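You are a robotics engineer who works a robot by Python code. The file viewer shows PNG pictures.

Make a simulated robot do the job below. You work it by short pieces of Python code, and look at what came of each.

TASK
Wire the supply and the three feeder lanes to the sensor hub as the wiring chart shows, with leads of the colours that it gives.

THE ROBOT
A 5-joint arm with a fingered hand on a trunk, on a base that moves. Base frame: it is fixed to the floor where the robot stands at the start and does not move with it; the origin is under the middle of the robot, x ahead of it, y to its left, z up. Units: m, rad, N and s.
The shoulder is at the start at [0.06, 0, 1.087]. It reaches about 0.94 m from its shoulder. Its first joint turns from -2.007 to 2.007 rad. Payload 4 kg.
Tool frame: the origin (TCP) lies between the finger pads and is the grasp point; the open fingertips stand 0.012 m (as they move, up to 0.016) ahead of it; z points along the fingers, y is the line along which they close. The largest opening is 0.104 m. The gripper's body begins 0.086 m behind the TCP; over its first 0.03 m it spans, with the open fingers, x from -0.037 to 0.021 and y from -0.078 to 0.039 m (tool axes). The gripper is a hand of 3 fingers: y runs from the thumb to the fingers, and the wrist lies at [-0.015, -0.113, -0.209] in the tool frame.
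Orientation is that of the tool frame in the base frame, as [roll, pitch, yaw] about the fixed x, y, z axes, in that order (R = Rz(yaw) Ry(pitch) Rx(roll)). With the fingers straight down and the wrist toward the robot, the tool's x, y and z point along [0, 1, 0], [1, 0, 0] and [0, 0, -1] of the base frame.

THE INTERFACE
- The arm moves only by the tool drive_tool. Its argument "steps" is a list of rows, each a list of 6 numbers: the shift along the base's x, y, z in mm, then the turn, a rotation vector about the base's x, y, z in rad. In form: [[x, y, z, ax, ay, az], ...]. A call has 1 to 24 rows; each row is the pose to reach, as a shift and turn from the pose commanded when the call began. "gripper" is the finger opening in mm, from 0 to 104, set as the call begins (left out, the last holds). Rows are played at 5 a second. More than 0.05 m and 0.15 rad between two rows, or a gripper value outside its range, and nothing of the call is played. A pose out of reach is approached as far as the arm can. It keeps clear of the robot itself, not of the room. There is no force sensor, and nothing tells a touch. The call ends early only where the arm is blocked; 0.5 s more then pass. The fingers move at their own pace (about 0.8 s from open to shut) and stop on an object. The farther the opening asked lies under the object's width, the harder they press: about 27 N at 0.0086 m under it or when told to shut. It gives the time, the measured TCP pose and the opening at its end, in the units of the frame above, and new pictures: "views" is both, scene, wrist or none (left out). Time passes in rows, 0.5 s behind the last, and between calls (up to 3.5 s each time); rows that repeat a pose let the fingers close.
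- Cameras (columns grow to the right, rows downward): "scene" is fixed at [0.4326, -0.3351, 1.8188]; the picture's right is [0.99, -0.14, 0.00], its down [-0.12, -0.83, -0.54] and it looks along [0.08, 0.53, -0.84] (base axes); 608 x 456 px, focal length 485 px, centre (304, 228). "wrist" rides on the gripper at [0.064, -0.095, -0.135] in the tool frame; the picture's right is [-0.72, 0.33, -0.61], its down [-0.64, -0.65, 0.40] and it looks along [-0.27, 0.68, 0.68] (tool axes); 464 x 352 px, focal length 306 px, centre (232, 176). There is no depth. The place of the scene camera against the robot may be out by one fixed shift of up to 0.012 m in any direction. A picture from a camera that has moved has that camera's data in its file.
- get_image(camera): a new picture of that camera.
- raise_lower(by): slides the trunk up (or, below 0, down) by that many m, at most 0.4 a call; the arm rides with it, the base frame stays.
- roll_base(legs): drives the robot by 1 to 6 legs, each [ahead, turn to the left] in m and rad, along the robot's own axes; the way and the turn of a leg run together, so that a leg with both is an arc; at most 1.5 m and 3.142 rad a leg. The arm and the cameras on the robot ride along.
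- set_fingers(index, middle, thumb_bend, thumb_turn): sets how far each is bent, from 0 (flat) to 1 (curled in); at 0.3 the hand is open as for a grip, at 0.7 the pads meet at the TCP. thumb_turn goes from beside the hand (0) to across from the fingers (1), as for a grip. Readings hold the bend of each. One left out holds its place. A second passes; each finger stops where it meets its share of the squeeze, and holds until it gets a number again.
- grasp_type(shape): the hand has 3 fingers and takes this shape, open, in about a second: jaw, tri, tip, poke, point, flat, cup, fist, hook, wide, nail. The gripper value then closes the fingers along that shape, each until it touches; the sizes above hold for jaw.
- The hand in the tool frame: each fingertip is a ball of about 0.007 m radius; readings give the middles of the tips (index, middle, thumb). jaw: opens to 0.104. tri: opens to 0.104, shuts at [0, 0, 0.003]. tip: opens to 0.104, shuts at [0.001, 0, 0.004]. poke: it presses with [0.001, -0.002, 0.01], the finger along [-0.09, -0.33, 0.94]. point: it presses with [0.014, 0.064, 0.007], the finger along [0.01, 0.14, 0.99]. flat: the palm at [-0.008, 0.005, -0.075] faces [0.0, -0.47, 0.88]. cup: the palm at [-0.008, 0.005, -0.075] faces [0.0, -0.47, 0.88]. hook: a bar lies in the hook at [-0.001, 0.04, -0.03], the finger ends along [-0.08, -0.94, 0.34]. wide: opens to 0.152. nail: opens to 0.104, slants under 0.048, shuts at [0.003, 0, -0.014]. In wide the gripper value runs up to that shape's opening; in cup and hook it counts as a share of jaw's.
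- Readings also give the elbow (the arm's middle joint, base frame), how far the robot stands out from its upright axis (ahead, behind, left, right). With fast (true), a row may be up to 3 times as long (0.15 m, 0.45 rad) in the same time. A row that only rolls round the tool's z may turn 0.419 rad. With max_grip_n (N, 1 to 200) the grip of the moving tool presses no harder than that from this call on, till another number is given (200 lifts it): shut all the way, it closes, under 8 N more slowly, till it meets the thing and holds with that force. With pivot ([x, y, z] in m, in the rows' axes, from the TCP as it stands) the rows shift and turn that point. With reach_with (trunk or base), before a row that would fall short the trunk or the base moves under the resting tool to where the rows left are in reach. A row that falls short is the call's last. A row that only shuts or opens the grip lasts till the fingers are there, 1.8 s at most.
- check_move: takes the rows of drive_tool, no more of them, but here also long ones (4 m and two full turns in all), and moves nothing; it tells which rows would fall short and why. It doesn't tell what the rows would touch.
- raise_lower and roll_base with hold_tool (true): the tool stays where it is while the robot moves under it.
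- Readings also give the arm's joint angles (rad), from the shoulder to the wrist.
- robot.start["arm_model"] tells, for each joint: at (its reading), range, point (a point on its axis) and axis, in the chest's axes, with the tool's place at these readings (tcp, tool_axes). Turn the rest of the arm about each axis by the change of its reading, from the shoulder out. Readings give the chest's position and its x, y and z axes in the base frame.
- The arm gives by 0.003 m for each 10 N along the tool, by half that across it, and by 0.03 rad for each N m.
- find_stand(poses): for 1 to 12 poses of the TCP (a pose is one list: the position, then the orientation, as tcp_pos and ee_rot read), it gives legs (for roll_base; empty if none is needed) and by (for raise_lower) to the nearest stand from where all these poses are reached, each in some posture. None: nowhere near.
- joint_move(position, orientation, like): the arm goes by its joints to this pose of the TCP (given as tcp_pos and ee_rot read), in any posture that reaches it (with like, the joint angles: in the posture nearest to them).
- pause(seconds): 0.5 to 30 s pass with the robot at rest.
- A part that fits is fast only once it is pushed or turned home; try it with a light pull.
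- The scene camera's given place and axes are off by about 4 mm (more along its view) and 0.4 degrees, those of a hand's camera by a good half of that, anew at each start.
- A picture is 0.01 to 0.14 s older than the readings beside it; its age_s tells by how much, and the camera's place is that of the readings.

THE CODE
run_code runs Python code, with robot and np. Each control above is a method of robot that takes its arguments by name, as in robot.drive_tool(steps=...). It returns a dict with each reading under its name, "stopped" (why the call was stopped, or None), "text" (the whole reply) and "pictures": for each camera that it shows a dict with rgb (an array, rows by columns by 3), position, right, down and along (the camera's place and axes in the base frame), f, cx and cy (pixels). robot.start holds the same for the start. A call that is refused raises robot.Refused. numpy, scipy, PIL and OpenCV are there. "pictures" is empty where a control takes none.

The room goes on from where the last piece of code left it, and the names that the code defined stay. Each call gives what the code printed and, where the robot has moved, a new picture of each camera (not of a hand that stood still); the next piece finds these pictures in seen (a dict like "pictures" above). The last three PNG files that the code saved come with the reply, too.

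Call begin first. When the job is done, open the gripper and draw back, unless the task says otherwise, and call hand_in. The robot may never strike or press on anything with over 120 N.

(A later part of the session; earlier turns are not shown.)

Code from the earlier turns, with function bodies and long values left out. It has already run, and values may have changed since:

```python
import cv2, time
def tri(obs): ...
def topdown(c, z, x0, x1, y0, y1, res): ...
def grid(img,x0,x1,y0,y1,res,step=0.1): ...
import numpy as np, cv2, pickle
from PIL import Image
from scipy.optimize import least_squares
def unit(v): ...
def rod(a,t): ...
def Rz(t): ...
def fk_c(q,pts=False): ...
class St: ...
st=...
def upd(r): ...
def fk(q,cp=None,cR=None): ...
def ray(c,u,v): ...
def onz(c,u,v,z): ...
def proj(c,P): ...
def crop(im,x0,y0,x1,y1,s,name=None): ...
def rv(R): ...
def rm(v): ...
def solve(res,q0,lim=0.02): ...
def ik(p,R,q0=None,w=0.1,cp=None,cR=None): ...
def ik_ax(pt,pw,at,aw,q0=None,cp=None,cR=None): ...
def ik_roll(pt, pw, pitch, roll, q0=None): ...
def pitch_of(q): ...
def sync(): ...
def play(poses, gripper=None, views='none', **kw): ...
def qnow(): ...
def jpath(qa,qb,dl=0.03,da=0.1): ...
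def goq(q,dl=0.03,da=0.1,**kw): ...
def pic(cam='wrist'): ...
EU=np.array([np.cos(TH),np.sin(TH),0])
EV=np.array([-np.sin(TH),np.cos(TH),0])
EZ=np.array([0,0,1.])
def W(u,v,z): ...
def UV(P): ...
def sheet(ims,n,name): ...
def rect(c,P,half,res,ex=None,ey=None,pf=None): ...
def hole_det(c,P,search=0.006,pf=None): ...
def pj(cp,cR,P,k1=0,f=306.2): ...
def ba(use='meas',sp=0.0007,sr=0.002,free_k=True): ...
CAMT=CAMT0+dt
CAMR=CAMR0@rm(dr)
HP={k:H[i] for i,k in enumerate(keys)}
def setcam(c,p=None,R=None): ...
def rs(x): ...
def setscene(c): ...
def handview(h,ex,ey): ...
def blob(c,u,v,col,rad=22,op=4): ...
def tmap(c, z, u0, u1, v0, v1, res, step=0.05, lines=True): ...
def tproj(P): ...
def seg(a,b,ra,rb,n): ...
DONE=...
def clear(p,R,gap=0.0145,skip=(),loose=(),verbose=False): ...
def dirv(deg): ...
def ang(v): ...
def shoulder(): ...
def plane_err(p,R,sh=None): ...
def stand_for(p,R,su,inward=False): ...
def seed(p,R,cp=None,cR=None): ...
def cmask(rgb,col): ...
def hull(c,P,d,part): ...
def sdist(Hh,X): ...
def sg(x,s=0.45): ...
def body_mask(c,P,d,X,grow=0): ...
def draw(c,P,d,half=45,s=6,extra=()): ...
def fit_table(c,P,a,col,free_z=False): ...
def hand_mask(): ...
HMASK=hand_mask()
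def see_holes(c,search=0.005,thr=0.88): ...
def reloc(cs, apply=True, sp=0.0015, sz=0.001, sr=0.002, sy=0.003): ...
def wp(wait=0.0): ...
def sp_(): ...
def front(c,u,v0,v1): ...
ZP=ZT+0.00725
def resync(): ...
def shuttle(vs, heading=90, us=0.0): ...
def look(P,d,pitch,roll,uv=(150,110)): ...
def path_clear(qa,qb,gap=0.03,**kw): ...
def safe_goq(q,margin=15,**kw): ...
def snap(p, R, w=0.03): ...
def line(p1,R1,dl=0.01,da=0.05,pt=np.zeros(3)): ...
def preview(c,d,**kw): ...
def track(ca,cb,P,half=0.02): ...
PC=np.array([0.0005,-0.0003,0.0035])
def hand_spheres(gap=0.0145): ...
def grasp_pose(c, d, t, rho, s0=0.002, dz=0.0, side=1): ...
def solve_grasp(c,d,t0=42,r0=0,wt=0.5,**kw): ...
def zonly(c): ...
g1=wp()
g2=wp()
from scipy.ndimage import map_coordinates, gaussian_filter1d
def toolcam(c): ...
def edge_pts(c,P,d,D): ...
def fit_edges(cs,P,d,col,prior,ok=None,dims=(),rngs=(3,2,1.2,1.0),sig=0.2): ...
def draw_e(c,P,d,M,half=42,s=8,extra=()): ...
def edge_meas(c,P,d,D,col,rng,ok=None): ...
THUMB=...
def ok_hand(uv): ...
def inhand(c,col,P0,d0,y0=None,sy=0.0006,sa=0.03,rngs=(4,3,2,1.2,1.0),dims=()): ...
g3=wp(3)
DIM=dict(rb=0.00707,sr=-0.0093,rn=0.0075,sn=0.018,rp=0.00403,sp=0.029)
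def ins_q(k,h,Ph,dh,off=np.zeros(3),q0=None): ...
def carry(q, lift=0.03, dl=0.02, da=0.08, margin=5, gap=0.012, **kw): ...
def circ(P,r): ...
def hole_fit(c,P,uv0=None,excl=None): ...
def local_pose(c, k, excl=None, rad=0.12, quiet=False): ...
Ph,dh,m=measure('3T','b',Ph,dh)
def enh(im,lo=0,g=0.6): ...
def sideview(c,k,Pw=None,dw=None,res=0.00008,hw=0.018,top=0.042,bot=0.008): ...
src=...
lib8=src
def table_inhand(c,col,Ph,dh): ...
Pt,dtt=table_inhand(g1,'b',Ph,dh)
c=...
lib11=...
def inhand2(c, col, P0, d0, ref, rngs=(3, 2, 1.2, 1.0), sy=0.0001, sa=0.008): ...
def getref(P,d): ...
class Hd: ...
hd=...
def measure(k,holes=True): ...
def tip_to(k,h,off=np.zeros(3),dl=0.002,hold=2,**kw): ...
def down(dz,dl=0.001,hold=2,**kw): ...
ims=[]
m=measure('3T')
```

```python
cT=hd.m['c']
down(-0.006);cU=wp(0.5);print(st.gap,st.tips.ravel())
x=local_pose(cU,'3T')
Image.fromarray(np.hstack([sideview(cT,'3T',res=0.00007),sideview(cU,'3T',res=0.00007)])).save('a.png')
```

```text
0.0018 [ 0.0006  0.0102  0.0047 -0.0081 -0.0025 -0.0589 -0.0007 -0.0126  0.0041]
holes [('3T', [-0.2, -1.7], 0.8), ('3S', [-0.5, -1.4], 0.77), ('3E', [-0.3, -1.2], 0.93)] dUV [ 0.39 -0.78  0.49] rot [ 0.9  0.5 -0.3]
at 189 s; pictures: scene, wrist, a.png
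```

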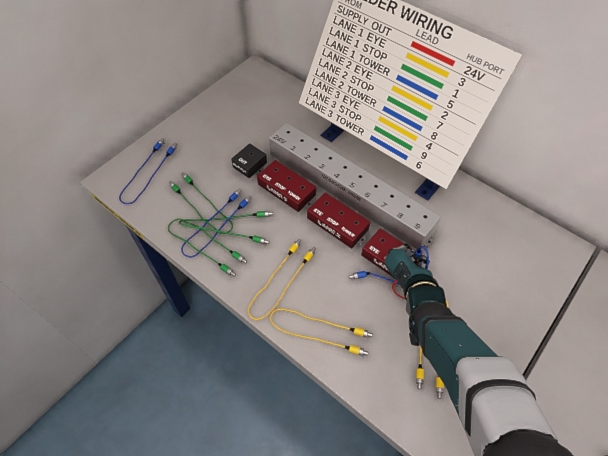

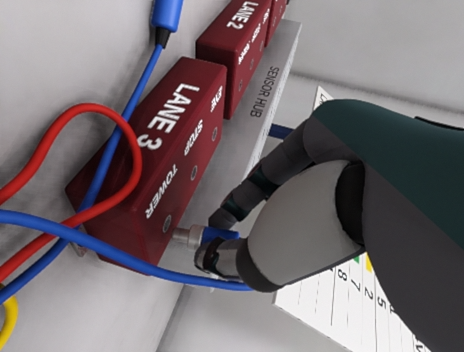

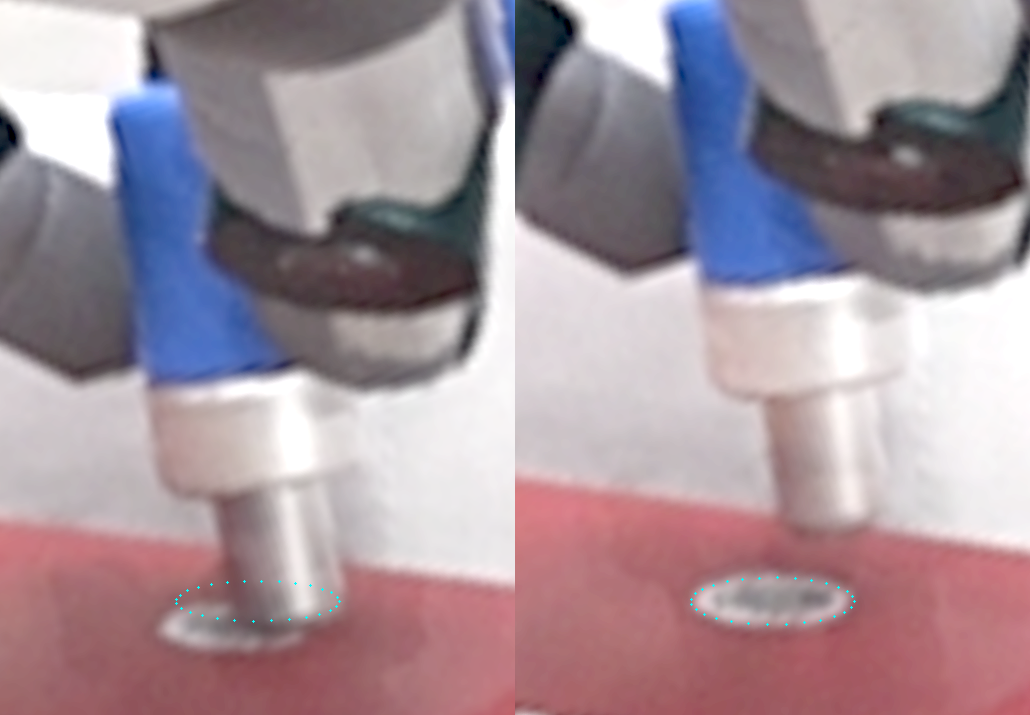

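```python
lib12 = r'''
from scipy.optimize import minimize
CV={'b':[-.5,-.5,1],'g':[-.5,1,-.5],'r':[1,-.5,-.5],'y':[.5,.5,-1]}
def hpose(x,ref):
    # x: t deg, n offset mm, s mm (pinch's place along the plug)
    t=np.radians(x[0]);d=np.array([np.cos(t)*np.sqrt(1-ref[1]**2),ref[1],np.sin(t)*np.sqrt(1-ref[1]**2)]);n=np.array([np.sin(t),0,-np.cos(t)])
    X=np.array([PC[0],ref[0],PC[2]])+n*x[1]*1e-3;return X-d*x[2]*1e-3,d
def thumb_ok(uv):
    return np.array([cv2.pointPolygonTest(THUMB,(float(a),float(b)),True)<-0.7 for a,b in uv])
def gradmaps(c,col):
    S=4;x0,y0,x1,y1=150,195,260,290
    im=c['rgb'][y0:y1,x0:x1].astype(np.float32);im=cv2.resize(im,None,fx=S,fy=S,interpolation=cv2.INTER_CUBIC)
    gain=np.percentile(im.max(-1)[80:240,60:320],85)/180
    im=cv2.GaussianBlur(im,(0,0),1.6)/gain
    ch=im@np.array(CV[col],np.float32);red=im@np.array(CV['r'],np.float32)/(im.max(-1)+25);L=np.log(np.maximum(im.mean(-1),0)+25)
    G=[np.stack([np.gradient(A,axis=1),np.gradient(A,axis=0)])*S for A in (ch,red,L)]
    def samp(i,uv,n):
        co=[(uv[:,1]-y0)*S-.5,(uv[:,0]-x0)*S-.5];return sum(map_coordinates(G[i][k],co,order=1,mode='nearest')*n[:,k] for k in (0,1))
    return samp
def model2d(P,d):
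    tc=toolcam(dict(rgb=None));X,T,K=edge_pts(tc,P,d,DIM);uv=proj(tc,X);t=proj(tc,X+T*1e-4)-uv;t/=np.linalg.norm(t,axis=1)[:,None];n=np.c_[t[:,1],-t[:,0]]
    sx=(X-P)@d;O=X-P-sx[:,None]*d;O[np.isin(K,['bn','pt','nf'])]=d*0.005;O[K=='br']=-d*0.005
    n*=np.sign(((proj(tc,X+O*0.1)-uv)*n).sum(1))[:,None];return uv,n,K,sx
def fit3(c,col,x0,ref,wide=True,smax=1):
    samp=gradmaps(c,col);uv,n,K,sx=model2d(*hpose(x0,ref));ok=thumb_ok(uv)&(sx<smax);isb=np.isin(K,['bs','bn','br'])
    def score(x,met=1.0):
        uv,n,K,_=model2d(*hpose(x,ref))
        a=np.maximum(-samp(0,uv,n),0)/30
        b=np.maximum(np.maximum(samp(1,uv,n)/0.12,0),np.maximum(samp(2,uv,n)/0.2,-samp(2,uv,n)/0.4))
        sc=np.where(isb,np.tanh(a*0.8),met*0.6*np.tanh(b*0.8));return -(sc*ok).sum()
    x=np.array(x0,float)
    if wide:
        for it in range(2):
            x=min([x+[0,0,a] for a in np.arange(-3,3.1,0.4)],key=lambda x:score(x,0))
            x=min([x+[a,b,0] for a in np.arange(-14,14.1,2)/(1+it) for b in np.arange(-3,3.1,0.5)/(1+it)],key=lambda x:score(x,0.3))
            uv,n,K,sx=model2d(*hpose(x,ref));ok=thumb_ok(uv)&(sx<smax)
    sx_=np.vstack([x,x+[1.5,0,0],x+[0,.4,0],x+[0,0,.3]])
    xb=minimize(score,x,args=(0,),method='Nelder-Mead',options=dict(initial_simplex=sx_,xatol=0.02,fatol=0.005)).x
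    s=minimize(score,x,method='Nelder-Mead',options=dict(initial_simplex=sx_,xatol=0.02,fatol=0.005))
    return s.x,xb,-s.fun
def draw3(c,P,d,s=7):
    tc=toolcam(c);im=enh(crop(c['rgb'],160,205,250,270,s),g=0.75).copy();uv,n,K,sx=model2d(P,d)
    for a in uv[thumb_ok(uv)]: cv2.circle(im,tuple(np.round((a-[160,205])*s-.5).astype(int)),1,(255,0,255),-1)
    return im
'''
open('lib12.py','w').write(lib12);exec(lib12)
ims=[];t0=time.time()
for c in (g1,g3,cT,cU):
    x,xb,sc_=fit3(c,'b',[42,-1,2.5],(-0.0012,-0.035));print(x,xb,sc_);ims.append(draw3(c,*hpose(x,(-0.0012,-0.035))))
print(time.time()-t0);sheet(ims,2,'a.png')
```

```text
[43.1247 -1.2298  2.7239] [42.9152 -1.2406  2.3972] 22.004052266538395
[43.6466 -1.2859  2.8461] [43.6813 -1.4614  2.6729] 24.554895357257084
[50.2811 -1.0791  3.2624] [43.9513 -0.7596  3.6365] 20.76323263848853
[48.1394 -2.8611  2.9289] [44.7715 -2.4267  3.162 ] 18.823488205051323
9.260664463043213
at 189 s; pictures: a.png
```

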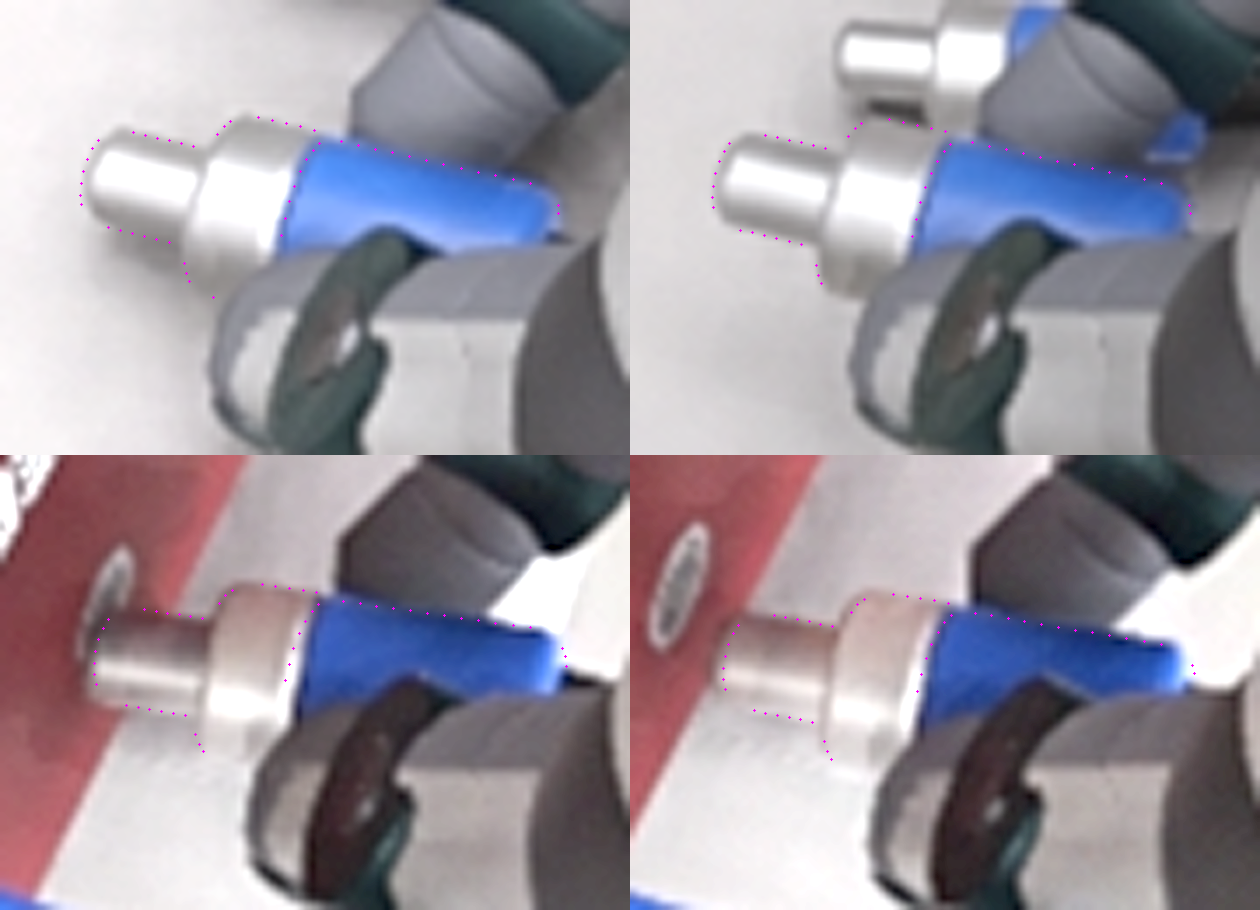

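```python
lib13 = r'''
def edge_pts(c,P,d,D):
    o=c['position'];v=o-P;vp=v-(v@d)*d;L=np.linalg.norm(vp);b=vp/L;a=np.cross(d,b);X=[];T=[];K=[]
    def side(r,ss,k):
        cs=r/L;sn=np.sqrt(1-cs*cs)
        for sgn in (1,-1):
            X.append(P+ss[:,None]*d+r*(cs*b+sgn*sn*a));T.append(np.tile(d,(len(ss),1)));K.extend([k]*len(ss))
    def arc(r,s,ths,k,near=True):
        t=np.radians(np.array(ths))[:,None];bb=b if near else -b
        X.append(P+s*d+r*(bb*np.cos(t)+a*np.sin(t)));T.append(-bb*np.sin(t)+a*np.cos(t));K.extend([k]*len(t))
    side(D['rb'],np.linspace(D['sr']+0.002,0.009,12),'bs')
    side(D['rn'],np.linspace(0.0115,D['sn']-0.0015,5),'ns')
    side(D['rp'],np.linspace(D['sn']+0.003,D['sp']-0.002,7),'ps')
    arc(D['rb'],0.010,np.degrees(np.arcsin(np.linspace(-.88,.88,15))),'bn',True)
    arc(D['rb']-0.0006,D['sr'],[-62,-50,-40,40,50,62],'br',v@d>D['sr'])
    arc(D['rp']-0.0005,D['sp'],np.linspace(-50,50,7),'pt',v@d<D['sp'])
    arc(D['rn']-0.0003,D['sn'],np.degrees(np.arcsin(np.linspace(-.88,.88,13))),'nf',True)
    return np.concatenate(X),np.concatenate(T),np.array(K)
def hp5(x): return hpose(x[:3],(x[4]*1e-3,np.sin(np.radians(x[3]))))
def fit5(c,col,x0,pm=None,ps=(30,10,10,10,1.0),wide=True,smax=1):
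    samp=gradmaps(c,col);x=np.array(x0,float);pm=x.copy() if pm is None else np.array(pm);ps=np.array(ps,float)
    uv,n,K,sx=model2d(*hp5(x));ok=thumb_ok(uv)&(sx<smax);isb=np.isin(K,['bs','bn','br']);isf=K=='nf'
    def score(x,met=1.0):
        uv,n,K,_=model2d(*hp5(x))
        a=np.maximum(-samp(0,uv,n),0)/30;gl=samp(2,uv,n)
        b=np.maximum(np.maximum(samp(1,uv,n)/0.12,0),np.maximum(gl/0.2,-gl/0.3))
        b=np.where(isf,np.maximum(-gl,0)/0.15,b)
        sc=np.where(isb,np.tanh(a*0.6),met*0.6*np.tanh(b*0.7));return -(sc*ok).sum()+0.25*(((x-pm)/ps)**2).sum()
    if wide:
        for it in range(2):
            x=min([x+[0,0,a,0,0] for a in np.arange(-3,3.1,0.4)],key=lambda x:score(x,0))
            x=min([x+[a*0.55,b,0,-a*0.8,0] for a in np.arange(-8,8.1,1)/(1+it) for b in np.arange(-3,3.1,0.5)/(1+it)],key=lambda x:score(x,0.3))
            uv,n,K,sx=model2d(*hp5(x));ok=thumb_ok(uv)&(sx<smax)
    B=np.array([[1,0,0,-1.4,0],[0,.4,0,0,0],[0,0,.3,0,0],[3,0,0,2,0],[0,-.8,0,0,.53]])
    for it in range(2):
        s=minimize(score,x,method='Nelder-Mead',options=dict(initial_simplex=np.vstack([x,x+B*(1 if it==0 else -0.7)]),xatol=0.03,fatol=0.004));x=s.x
    return x,-s.fun
'''
open('lib13.py','w').write(lib13);exec(lib13)
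ims=[];t0=time.time()
for c in (g1,g2,g3,cT,cU):
    for t_ in (42,36):
        x,sc_=fit5(c,'b',[t_,-1,2.5,-2,-1],pm=[40,-1,2.5,-2,-1]);P_,d_=hp5(x);print(x,round(sc_,2),(P_+d_*DIM['sp'])*1000)
    if c is not g2: ims.append(draw3(c,*hp5(x)))
print(time.time()-t0); sheet(ims,2,'a.png')
```

```text
[44.4455 -1.8546  2.256  -0.6676 -0.8414] 21.11 [18.2931 -1.153  23.5497]
[44.4439 -1.8525  2.2574 -0.6727 -0.8394] 21.11 [18.2941 -1.1533 23.5467]
[42.5588 -2.7659  2.1344 -3.2014 -0.4903] 21.57 [18.3871 -1.9906 23.6794]
[42.5739 -2.772   2.1345 -3.2001 -0.4778] 21.93 [18.3776 -1.9774 23.6886]
[43.0346 -2.4842  2.3929 -2.3445 -0.4062] 21.69 [18.2366 -1.4946 23.4583]
[42.7046 -2.5195  2.4483 -2.5747 -0.3732] 21.69 [18.2833 -1.566  23.3412]
[44.0377 -2.7757  3.4884 -6.9859 -0.0221] 24.15 [16.7742 -3.1249 23.0977]
[ 39.3045  -2.2478   3.6134 -10.0021  -0.3813] 24.74 [18.4216 -4.7906 21.0758]
[42.3971 -3.755   3.0938 -6.7028 -0.3886] 20.96 [16.9689 -3.4123 23.6213]
[42.3781 -3.7466  3.0973 -6.7211 -0.3922] 20.96 [16.9779 -3.4237 23.6066]
11.912758827209473
at 189 s; pictures: a.png
```

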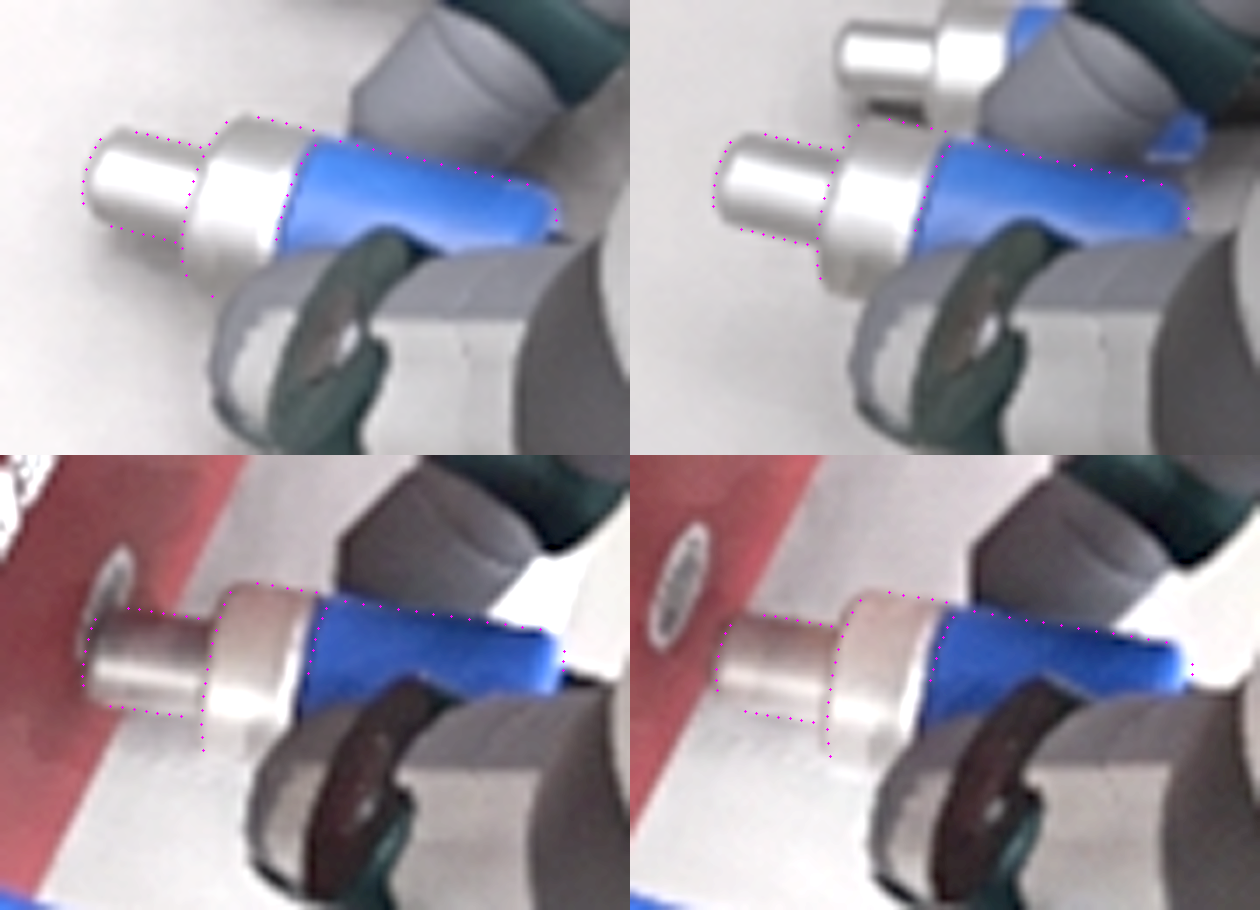

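```python
lib14 = r'''
def measure(k,wide=True,smax=1,pr=True):
    c=wp();hd.x,sc=fit5(c,hd.col,hd.x,pm=hd.pm,ps=hd.ps,wide=wide,smax=smax);hd.P,hd.d=hp5(hd.x);tc=toolcam(c)
    local_pose(c,k,[hull(tc,hd.P,hd.d,'pin'),hull(tc,hd.P,hd.d,'nut')],quiet=not pr)
    Pw=c['Tp']+c['TR']@hd.P;dw=c['TR']@hd.d;e=Pw+DIM['sp']*dw-HP[k]
    f=unit((HP[k]-c['position'])*[1,1,0]);l=np.cross(EZ,f)
    hd.bias=(Pw+DIM['sp']*dw)-(c['Cp']+c['CR']@(hd.P+DIM['sp']*hd.d))
    print('x',np.round(hd.x,1),'sc %.0f | tip-hole: fwd %.2f left %.2f up %.2f | lean fwd %.1f left %.1f | held up %.2f'%(sc,e@f*1e3,e@l*1e3,e[2]*1e3,np.degrees(dw@f),np.degrees(dw@l),hd.bias[2]*1e3))
    hd.m=dict(c=c,e=e,f=f,l=l,dw=dw,x=hd.x.copy(),im=sideview(c,k,Pw,dw,res=0.00011,hw=0.016));LOG.append(hd.m)
    return hd.m
def shift(v,dl=0.002,hold=2,**kw):
    tip=hd.P+DIM['sp']*hd.d;T=st.Cp+st.CR@tip+v
    q,e=ik_ax(tip,T,hd.d,st.CR@hd.d,qnow());p,R=fk(q);P=line(p,R,dl=dl,pt=tip);return play(P+[P[-1]]*hold,**kw)
if 'LOG' not in globals(): LOG=[]
'''
open('lib14.py','w').write(lib14);exec(lib14)
hd.x=x.copy();hd.pm=[42.5,-2.5,2.5,-3,-0.5];hd.ps=[1,3,5,8,0.5];hd.P,hd.d=hp5(hd.x);hd.bias=np.zeros(3);ims=[]
tip_to('3T',0.005);tip_to('3T',0.0025);m=measure('3T');ims.append(m['im'])
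shift(np.array([0,0,0.001])-m['e']);m=measure('3T');ims.append(m['im'])
shift(-m['e']*[1,1,0]-0.001*EZ);m=measure('3T',False);ims.append(m['im'])
shift(-0.001*EZ);m=measure('3T',False,0.026);ims.append(m['im'])
sheet(ims,4,'a.png')
```

```text
holes [('3T', [-0.9, -1.5], 0.71), ('3S', [-1.0, -1.2], 0.87), ('3E', [-0.7, -1.1], 0.87)] dUV [ 0.4  -0.64  0.73] rot [ 0.1 -0.3 -0.1]
x [43.1 -3.9  3.  -6.1 -0.3] sc 22 | tip-hole: fwd 0.67 left -0.75 up 3.21 | lean fwd 0.9 left 0.1 | held up 0.74
holes [('3T', [-0.6, -1.0], 0.81), ('3S', [-0.8, -1.0], 0.81), ('3E', [-0.5, -1.1], 0.85)] dUV [ 0.62 -0.27  0.39] rot [ 0.5 -0.  -1.7]
x [42.4 -3.7  3.  -5.6 -0.5] sc 24 | tip-hole: fwd -0.03 left 0.60 up 0.63 | lean fwd 0.6 left 0.9 | held up 0.39
holes [('3T', [-0.5, -1.5], 0.87), ('3S', [-0.8, -1.2], 0.84), ('3E', [-0.5, -1.1], 0.9)] dUV [ 0.35 -0.69  0.51] rot [ 0.6  0.2 -0.5]
x [43.  -3.6  3.2 -4.9 -0.4] sc 23 | tip-hole: fwd -0.02 left -0.04 up -0.06 | lean fwd 1.6 left 1.2 | held up 0.51
holes [('3T', [-0.9, -1.1], 0.8), ('3S', [-1.2, -1.1], 0.84), ('3E', [-0.7, -1.0], 0.91)] dUV [ 0.55 -0.33  0.61] rot [ 0.7  0.2 -1.1]
x [42.7 -3.5  3.2 -5.8 -0.4] sc 18 | tip-hole: fwd -0.18 left 0.01 up -0.96 | lean fwd 0.8 left 0.6 | held up 0.61
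at 194 s; pictures: scene, wrist, a.png
```

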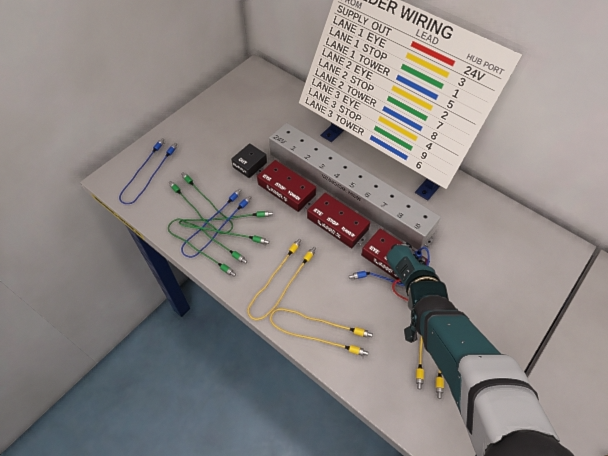

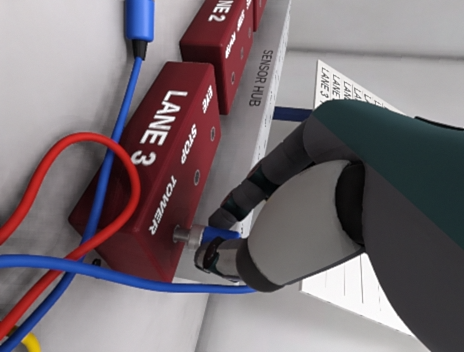

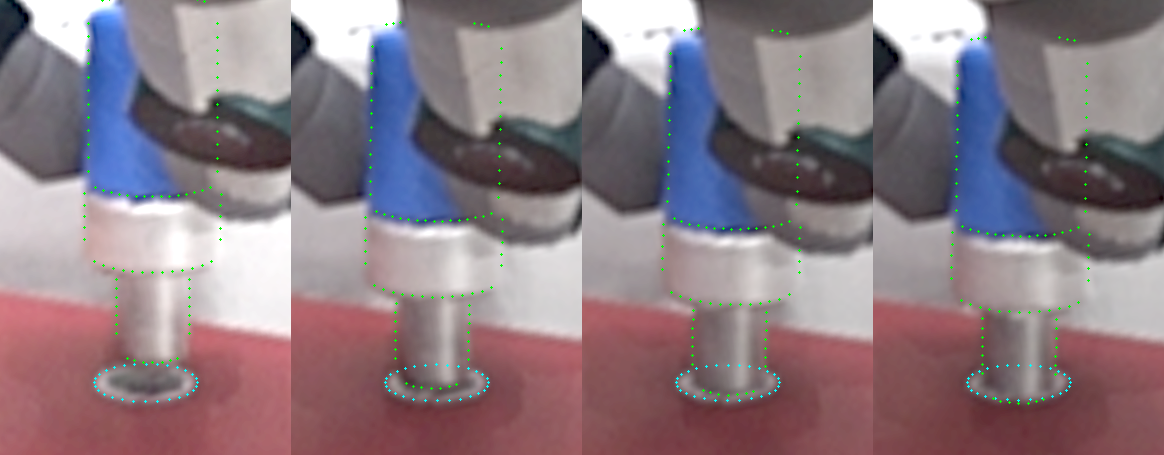

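```python
ims=[]
for i in range(4):
    shift(-0.002*EZ,dl=0.001);m=measure('3T',False,0.027+hd.m['e'][2]-0.002,pr=False);ims.append(m['im'])
    if hd.bias[2]>0.0025 or abs(m['dw']@m['l'])>0.08: break
sheet(ims,4,'a.png');print(st.gap,st.tips.ravel())
```

```text
x [42.5 -4.2  3.9 -6.7 -0.3] sc 20 | tip-hole: fwd -0.34 left -0.24 up -2.07 | lean fwd 0.2 left 0.0 | held up 0.83
x [42.5 -5.7  4.3 -4.8 -0.4] sc 14 | tip-hole: fwd -0.75 left -1.72 up -2.08 | lean fwd 1.2 left 1.5 | held up 2.39
x [42.6 -5.7  4.8 -5.3 -0.5] sc 13 | tip-hole: fwd 1.65 left -0.64 up -3.02 | lean fwd 1.0 left 1.1 | held up 2.98
0.0008 [ 0.0009  0.0074  0.0054 -0.0086 -0.0026 -0.0592 -0.0028 -0.0111  0.0025]
at 197 s; pictures: scene, wrist, a.png
```

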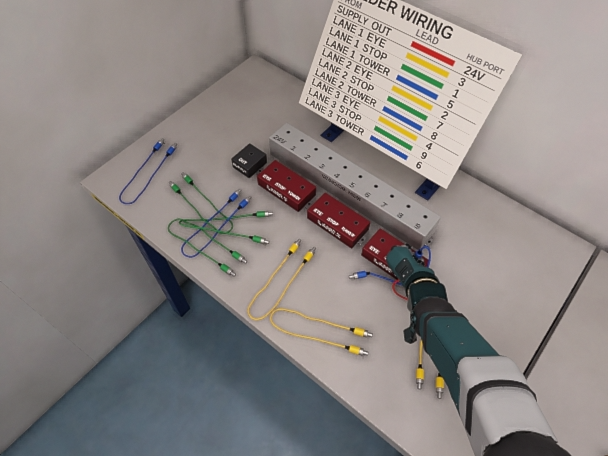

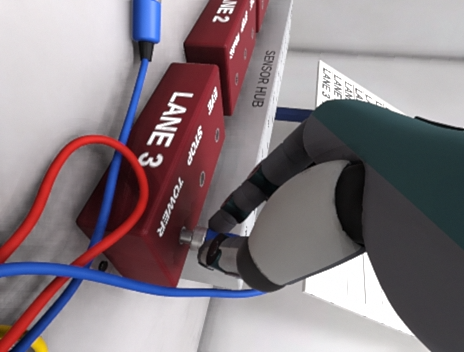

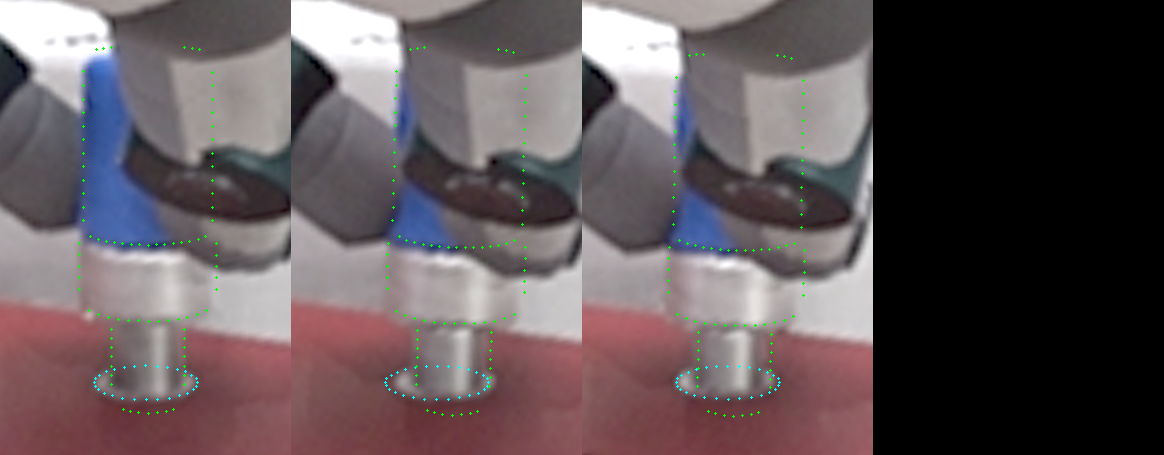

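```python
def ndir():
    n=np.array([hd.d[2],0,-hd.d[0]]);return unit(st.CR@n)
shift(0.002*EZ,hold=1)
r=play([(st.Cp,st.CR)]*3,gripper=17);print(st.gap,st.tips.ravel())
ca=wp();local_pose(ca,'3T')
x,sc_=fit5(ca,'b',[42.5,-4,3,-5,-0.5],pm=hd.pm,ps=[2,4,5,8,0.7],smax=0.023);print(x,sc_)
P_,d_=hp5(x)
Image.fromarray(np.hstack([sideview(ca,'3T',res=0.00008),sideview(ca,'3T',ca['Tp']+ca['TR']@P_,ca['TR']@d_,res=0.00008)])).save('a.png')
```

```text
0.0163 [-0.0007  0.0164  0.0033 -0.0089 -0.004  -0.0487  0.0005 -0.0174  0.0028]
holes [('3T', [1.3, -3.1], 0.69), ('3S', [0.6, -1.9], 0.76), ('3E', [0.6, -1.6], 0.88)] dUV [-0.38 -2.19  0.03] rot [0.9 0.8 0.2]
[42.6603 -5.0748  5.7834 -1.6544 -0.3866] 17.851916668671258
at 199 s; pictures: scene, wrist, a.png
```

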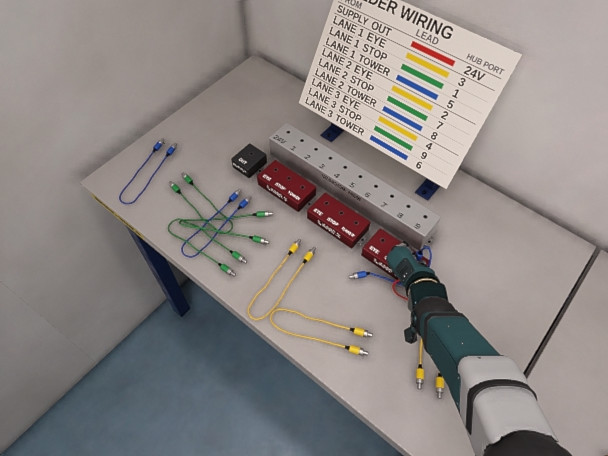

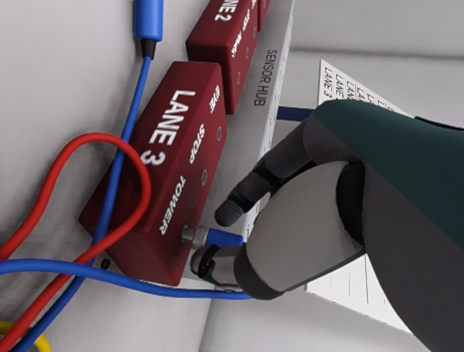

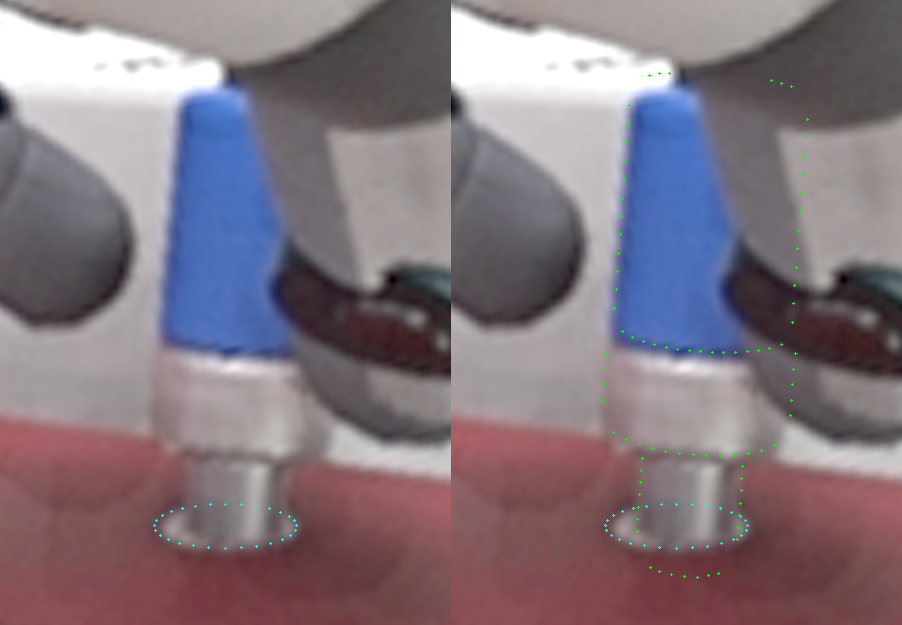

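```python
hd.x=np.array([42.5,0.5,1.5,0,-0.6]);hd.pm=[42.5,0,1.5,0,-0.6];hd.ps=[2,3,5,8,0.5];hd.P,hd.d=hp5(hd.x)
hd.bias=UV(np.zeros(3))+W(0.0002,-0.0009,0.0004)
tip_to('3T',-0.0035);ims=[]
r=play([(st.Cp,st.CR)]*6,gripper=0,max_grip_n=27);print(st.gap,st.tips.ravel())
m=measure('3T',True,0.023);ims.append(m['im'])
for i in range(3):
    shift(-0.002*EZ,dl=0.001);m=measure('3T',False,0.027+hd.m['e'][2]-0.002,pr=False);ims.append(m['im']);print(st.gap,st.tips.ravel())
    if hd.bias[2]>0.003 or hd.x[1]<-3.5: break
sheet(ims,4,'a.png')
```

```text
0.006 [ 0.0018  0.0077  0.0044 -0.0092 -0.0031 -0.0562  0.0004 -0.0153  0.0031]
holes [('3T', [-1.2, -1.5], 0.88), ('3S', [-1.4, -1.5], 0.84), ('3E', [-1.1, -1.6], 0.91)] dUV [ 0.82 -0.37  0.78] rot [ 1.8  1.1 -2.6]
x [41.7 -1.4  0.4  1.7 -0.6] sc 23 | tip-hole: fwd 2.58 left 0.06 up -4.22 | lean fwd 0.3 left 1.9 | held up 0.79
x [42.1 -1.5  1.   0.7 -0.6] sc 21 | tip-hole: fwd 2.51 left -0.38 up -3.98 | lean fwd 0.1 left 0.9 | held up 2.48
0.006 [ 0.0018  0.0077  0.0044 -0.0099 -0.0021 -0.0589  0.0004 -0.0153  0.0031]
x [41.5 -1.4  1.1 -1.  -0.7] sc 22 | tip-hole: fwd 1.36 left -1.49 up -7.94 | lean fwd -1.4 left -0.3 | held up 0.36
0.006 [ 0.0018  0.0077  0.0044 -0.0099 -0.0021 -0.0589 -0.001  -0.0135  0.0033]
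x [41.9 -0.8  1.8 -1.2 -0.6] sc 16 | tip-hole: fwd 0.34 left -0.13 up -11.42 | lean fwd -1.2 left -0.7 | held up -1.79
0.0061 [ 0.0006  0.0085  0.0039 -0.0099 -0.0021 -0.0589 -0.0011 -0.0129  0.0015]
at 205 s; pictures: scene, wrist, a.png
```

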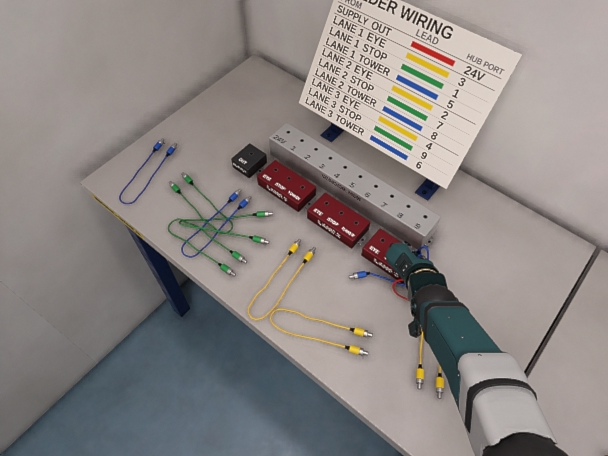

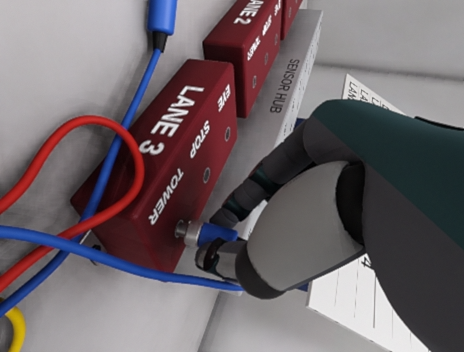

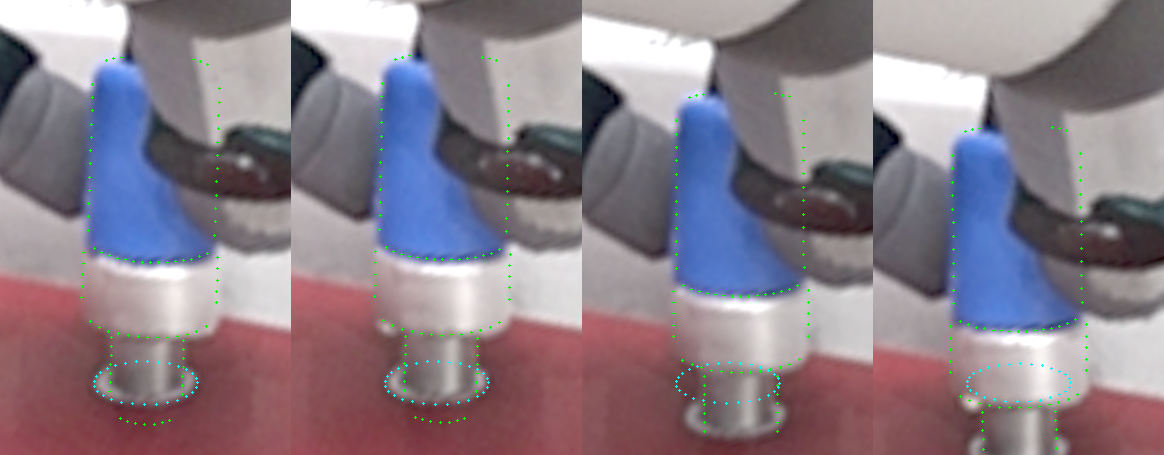

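```python
lib15 = r'''
def ring_tmpl(c,k):
    P=HP[k];E=proj(c,circ(P,0.0065));x0,y0=np.floor(E.min(0)-2).astype(int);x1,y1=np.ceil(E.max(0)+2).astype(int);S=4
    U_,V_=np.meshgrid(x0+(np.arange((x1-x0)*S)+.5)/S,y0+(np.arange((y1-y0)*S)+.5)/S)
    D=c['along']+((U_-c['cx'])/c['f'])[...,None]*c['right']+((V_-c['cy'])/c['f'])[...,None]*c['down']
    X=c['position']+D*((P[2]-c['position'][2])/D[...,2])[...,None];r=np.hypot(X[...,0]-P[0],X[...,1]-P[1])
    a=-sg(r-0.00445,0.0002) if k[0]=='H' else sg(r-0.0057,0.0002)-0.8*sg(r-0.00445,0.0002)
    return cv2.GaussianBlur(a,(0,0),0.5*S).reshape(y1-y0,S,x1-x0,S).mean((1,3)).astype(np.float32),x0,y0
def local_pose(c,k,excl=None,rad=0.14,quiet=False,rng=16):
    ks=[j for j in HP if (j==k or j not in DONE) and (j[0]=='H')==(k[0]=='H') and np.linalg.norm(HP[j]-HP[k])<rad]
    ks=[j for j in ks if 12<proj(c,HP[j])[0]<452 and 12<proj(c,HP[j])[1]<340 and (j==k or not HMASK[int(proj(c,HP[j])[1]),int(proj(c,HP[j])[0])])]
    G=cv2.copyMakeBorder(c['rgb'][...,1].astype(np.float32),60,60,60,60,cv2.BORDER_REPLICATE);tot=0
    for j in ks:
        T,x0,y0=ring_tmpl(c,j);S=cv2.matchTemplate(G[y0+60-rng:y0+60+T.shape[0]+rng,x0+60-rng:x0+60+T.shape[1]+rng],T,cv2.TM_CCOEFF_NORMED)
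        tot=tot+cv2.dilate(np.maximum(S,0)**2,np.ones((2,2)))*0.5+np.maximum(S,0)**2*0.5
    yy,xx=np.mgrid[-rng:rng+1,-rng:rng+1];tot=tot*np.exp(-(xx**2+yy**2)/(2*25**2))
    i,j=np.unravel_index(tot.argmax(),tot.shape);sh=np.array([j-rng,i-rng],float);ob=[]
    for j in ks:
        uv=proj(c,HP[j]);d,s=hole_fit(c,HP[j],uv+sh,excl)
        if s>0.6 and np.linalg.norm(d-uv-sh)<3: ob.append((j,d,s))
    sz=0.0007+0.0005*np.linalg.norm(sh)
    def res(x):
        p=c['Cp']+x[:3];R=rm(x[3:])@c['CR']
        return np.concatenate([x[:3]/[0.0007,0.0007,sz],x[3:]/0.003]+[(pj(p+R@CAMT,R@CAMR,HP[j])-d)/(0.25 if j==k else 0.15) for j,d,s in ob])
    x=least_squares(res,np.zeros(6),x_scale=1e-3).x
    if not quiet: print('holes',[(j,np.round(d-proj(c,HP[j]),1).tolist()) for j,d,s in ob],'dUV',np.round(UV(x[:3])*1000,1),'rot',np.round(x[3:]*1000,1))
    c['nh']=len(ob);c['Tp'],c['TR']=c['Cp']+x[:3],rm(x[3:])@c['CR'];setcam(c,c['Tp'],c['TR']);return x
def ytips(): return ((st.tips[0][1]+st.tips[2][1])/2+0.0004)*1000
'''
open('lib15.py','w').write(lib15);exec(lib15)
for m in LOG[-2:]:
    c=setcam(m['c']);P_,d_=hp5(m['x']);local_pose(c,'3T',[hull(toolcam(c),P_,d_,'pin'),hull(toolcam(c),P_,d_,'nut')])
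shift(0.0055*EZ);print(st.gap,st.tips.ravel(),ytips())
hd.pm[4]=ytips();hd.ps=[10,3,5,8,0.5]
m=measure('3T',True,0.022)
c=m['c'];Image.fromarray(np.hstack([sideview(c,'3T',res=0.00007),sideview(c,'3T',c['Tp']+c['TR']@hd.P,c['TR']@hd.d,res=0.00007)])).save('a.png')
```

```text
holes [('3E', [-5.6, -2.0]), ('3S', [-6.1, -2.0]), ('3T', [-6.2, -2.4])] dUV [ 0.5 -0.3  4.2] rot [ 2.6  2.  -3.1]
holes [('3E', [-7.4, -1.9]), ('3T', [-8.2, -2.3])] dUV [ 0.3 -0.   5.3] rot [ 4.1  3.6 -3.2]
0.006 [ 0.0006  0.0085  0.0039 -0.0099 -0.0021 -0.0589 -0.0005 -0.0129  0.0017] -1.7999999999999998
holes [('3E', [-0.8, -0.8]), ('3S', [-1.0, -0.8]), ('3T', [-0.5, -0.8])] dUV [ 0.2 -0.3  0.6] rot [ 1.5  1.2 -1.3]
x [38.1  1.1  1.1 -3.5 -1.7] sc 25 | tip-hole: fwd -3.50 left -0.32 up -4.00 | lean fwd -5.5 left -0.5 | held up 0.62
at 207 s; pictures: scene, wrist, a.png
```

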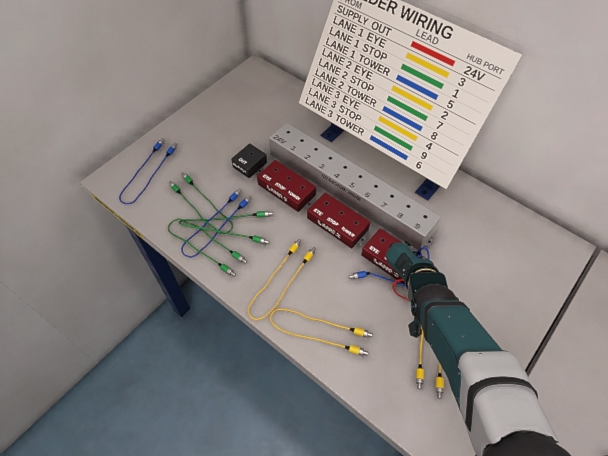

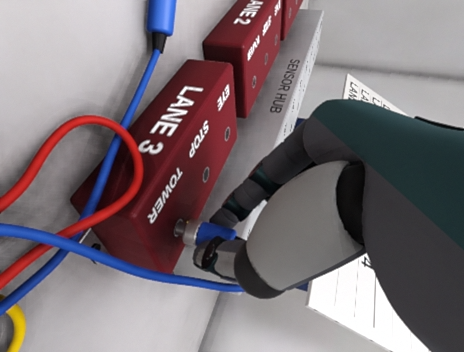

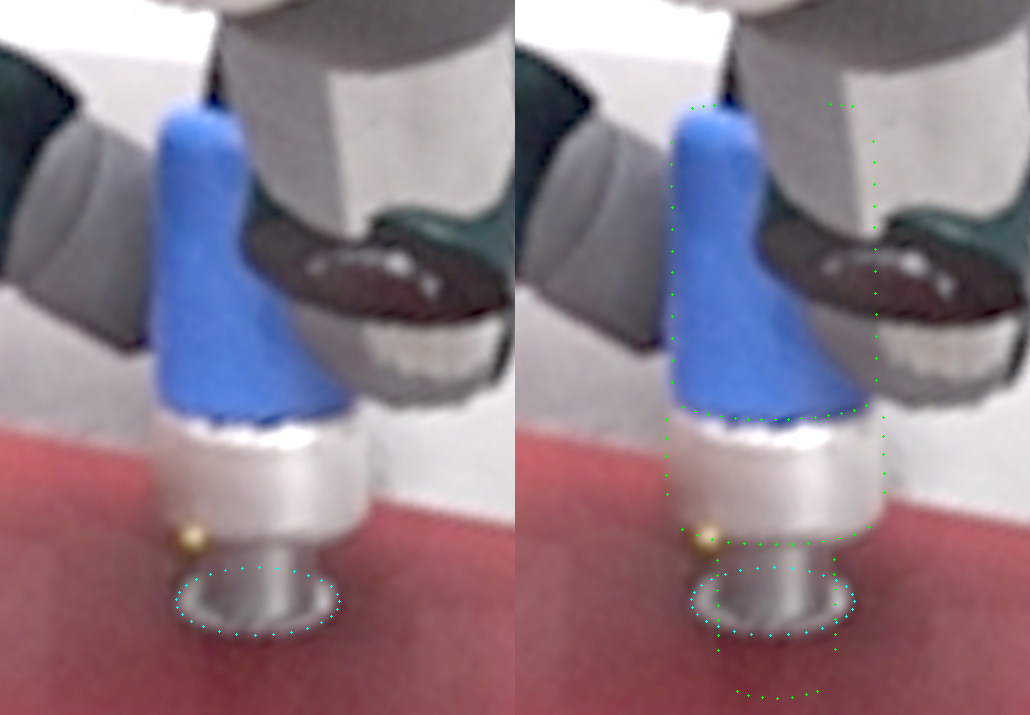

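```python
lib16 = r'''
def wiggle(dz,radii,n=8,end=np.zeros(3),ramp=4):
    # circle the pinch about its place while pressing down by dz
    p0,R0=st.Cp.copy(),st.CR.copy();dw=R0@hd.d;q=qnow();P=[];X0=p0+R0@PC;N=len(radii)*n
    offs=[np.interp(i/n,np.arange(len(radii)+1),[radii[0]]+list(radii))*(np.cos(2*np.pi*i/n)*EU+np.sin(2*np.pi*i/n)*EV)-EZ*dz*min(1,(i+1)/ramp) for i in range(N)]
    for o in offs+[end-EZ*dz]*3:
        q,e=ik_ax(PC,X0+o,hd.d,dw,q);P.append(fk(q))
    return play(P)
'''
open('lib16.py','w').write(lib16);exec(lib16)
hd.x=np.array([41.5,0.5,1.2,-1,-1.8]);hd.pm=[42,0,1.2,-1,-1.8];hd.ps=[1,3,5,8,0.5];hd.P,hd.d=hp5(hd.x);ims=[]
wiggle(0.003,[0.001,0.002]);m=measure('3T',True,0.021);ims.append(m['im']);print(st.gap,st.tips.ravel())
sheet(ims,1,'a.png')
```

```text
holes [('3E', [-3.6, -1.7]), ('3S', [-4.1, -1.7]), ('3T', [-3.8, -2.0])] dUV [ 0.4 -0.4  2.8] rot [ 2.2  1.8 -2.8]
x [41.7  0.9  2.1 -1.4 -1.6] sc 22 | tip-hole: fwd -1.05 left -0.50 up -4.07 | lean fwd -1.3 left -0.6 | held up 2.75
0.0059 [ 0.0006  0.0085  0.0039 -0.0099 -0.0021 -0.0589 -0.0005 -0.0129  0.0017]
at 210 s; pictures: scene, wrist, a.png
```

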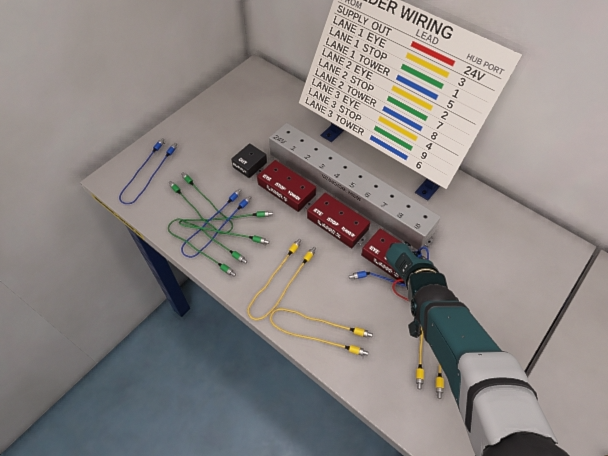

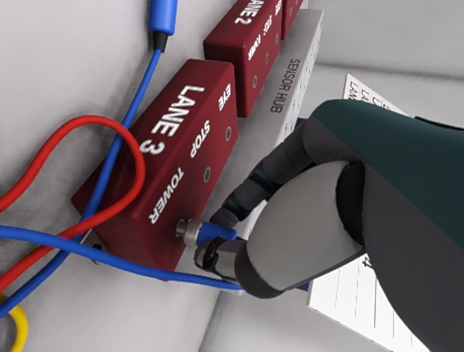

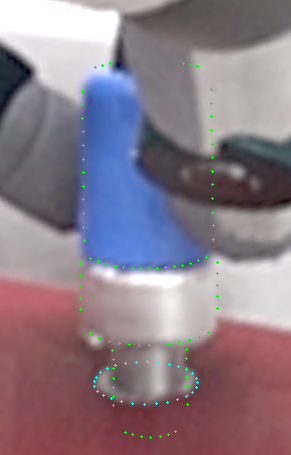

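```python
ims=[]
shift(0.003*EZ,dl=0.001);m=measure('3T',False,0.021);ims.append(m['im'])
shift(0.0012*EZ,dl=0.001);m=measure('3T',False,0.021);ims.append(m['im'])
shift(0.0012*EZ,dl=0.001);m=measure('3T',False,0.021);ims.append(m['im'])
sheet(ims,3,'a.png')
```

```text
holes [('3E', [-0.3, -1.1]), ('3S', [-0.4, -0.8]), ('3T', [0.2, -0.9])] dUV [ 0.4 -0.4  0.1] rot [ 1.8  1.4 -2.6]
x [41.7  1.2  1.4 -0.9 -1.6] sc 23 | tip-hole: fwd -1.23 left -0.23 up -4.32 | lean fwd -1.1 left -0.3 | held up 0.13
holes [('3E', [-4.5, -2.2]), ('3S', [-5.0, -2.3]), ('3T', [-4.7, -2.6])] dUV [ 0.6 -0.6  3.5] rot [ 2.7  2.  -3.2]
x [41.7  1.1  1.3 -0.3 -1.6] sc 22 | tip-hole: fwd -0.91 left -0.22 up 0.07 | lean fwd -0.8 left 0.3 | held up 3.45
holes [('3E', [-1.6, -1.5]), ('3S', [-1.8, -1.5]), ('3T', [-1.3, -1.6])] dUV [ 0.5 -0.6  1.2] rot [ 2.5  1.9 -2.7]
x [41.6  1.2  1.5 -0.8 -1.6] sc 23 | tip-hole: fwd -1.25 left -0.34 up -0.77 | lean fwd -1.1 left 0.0 | held up 1.20
at 215 s; pictures: scene, wrist, a.png
```

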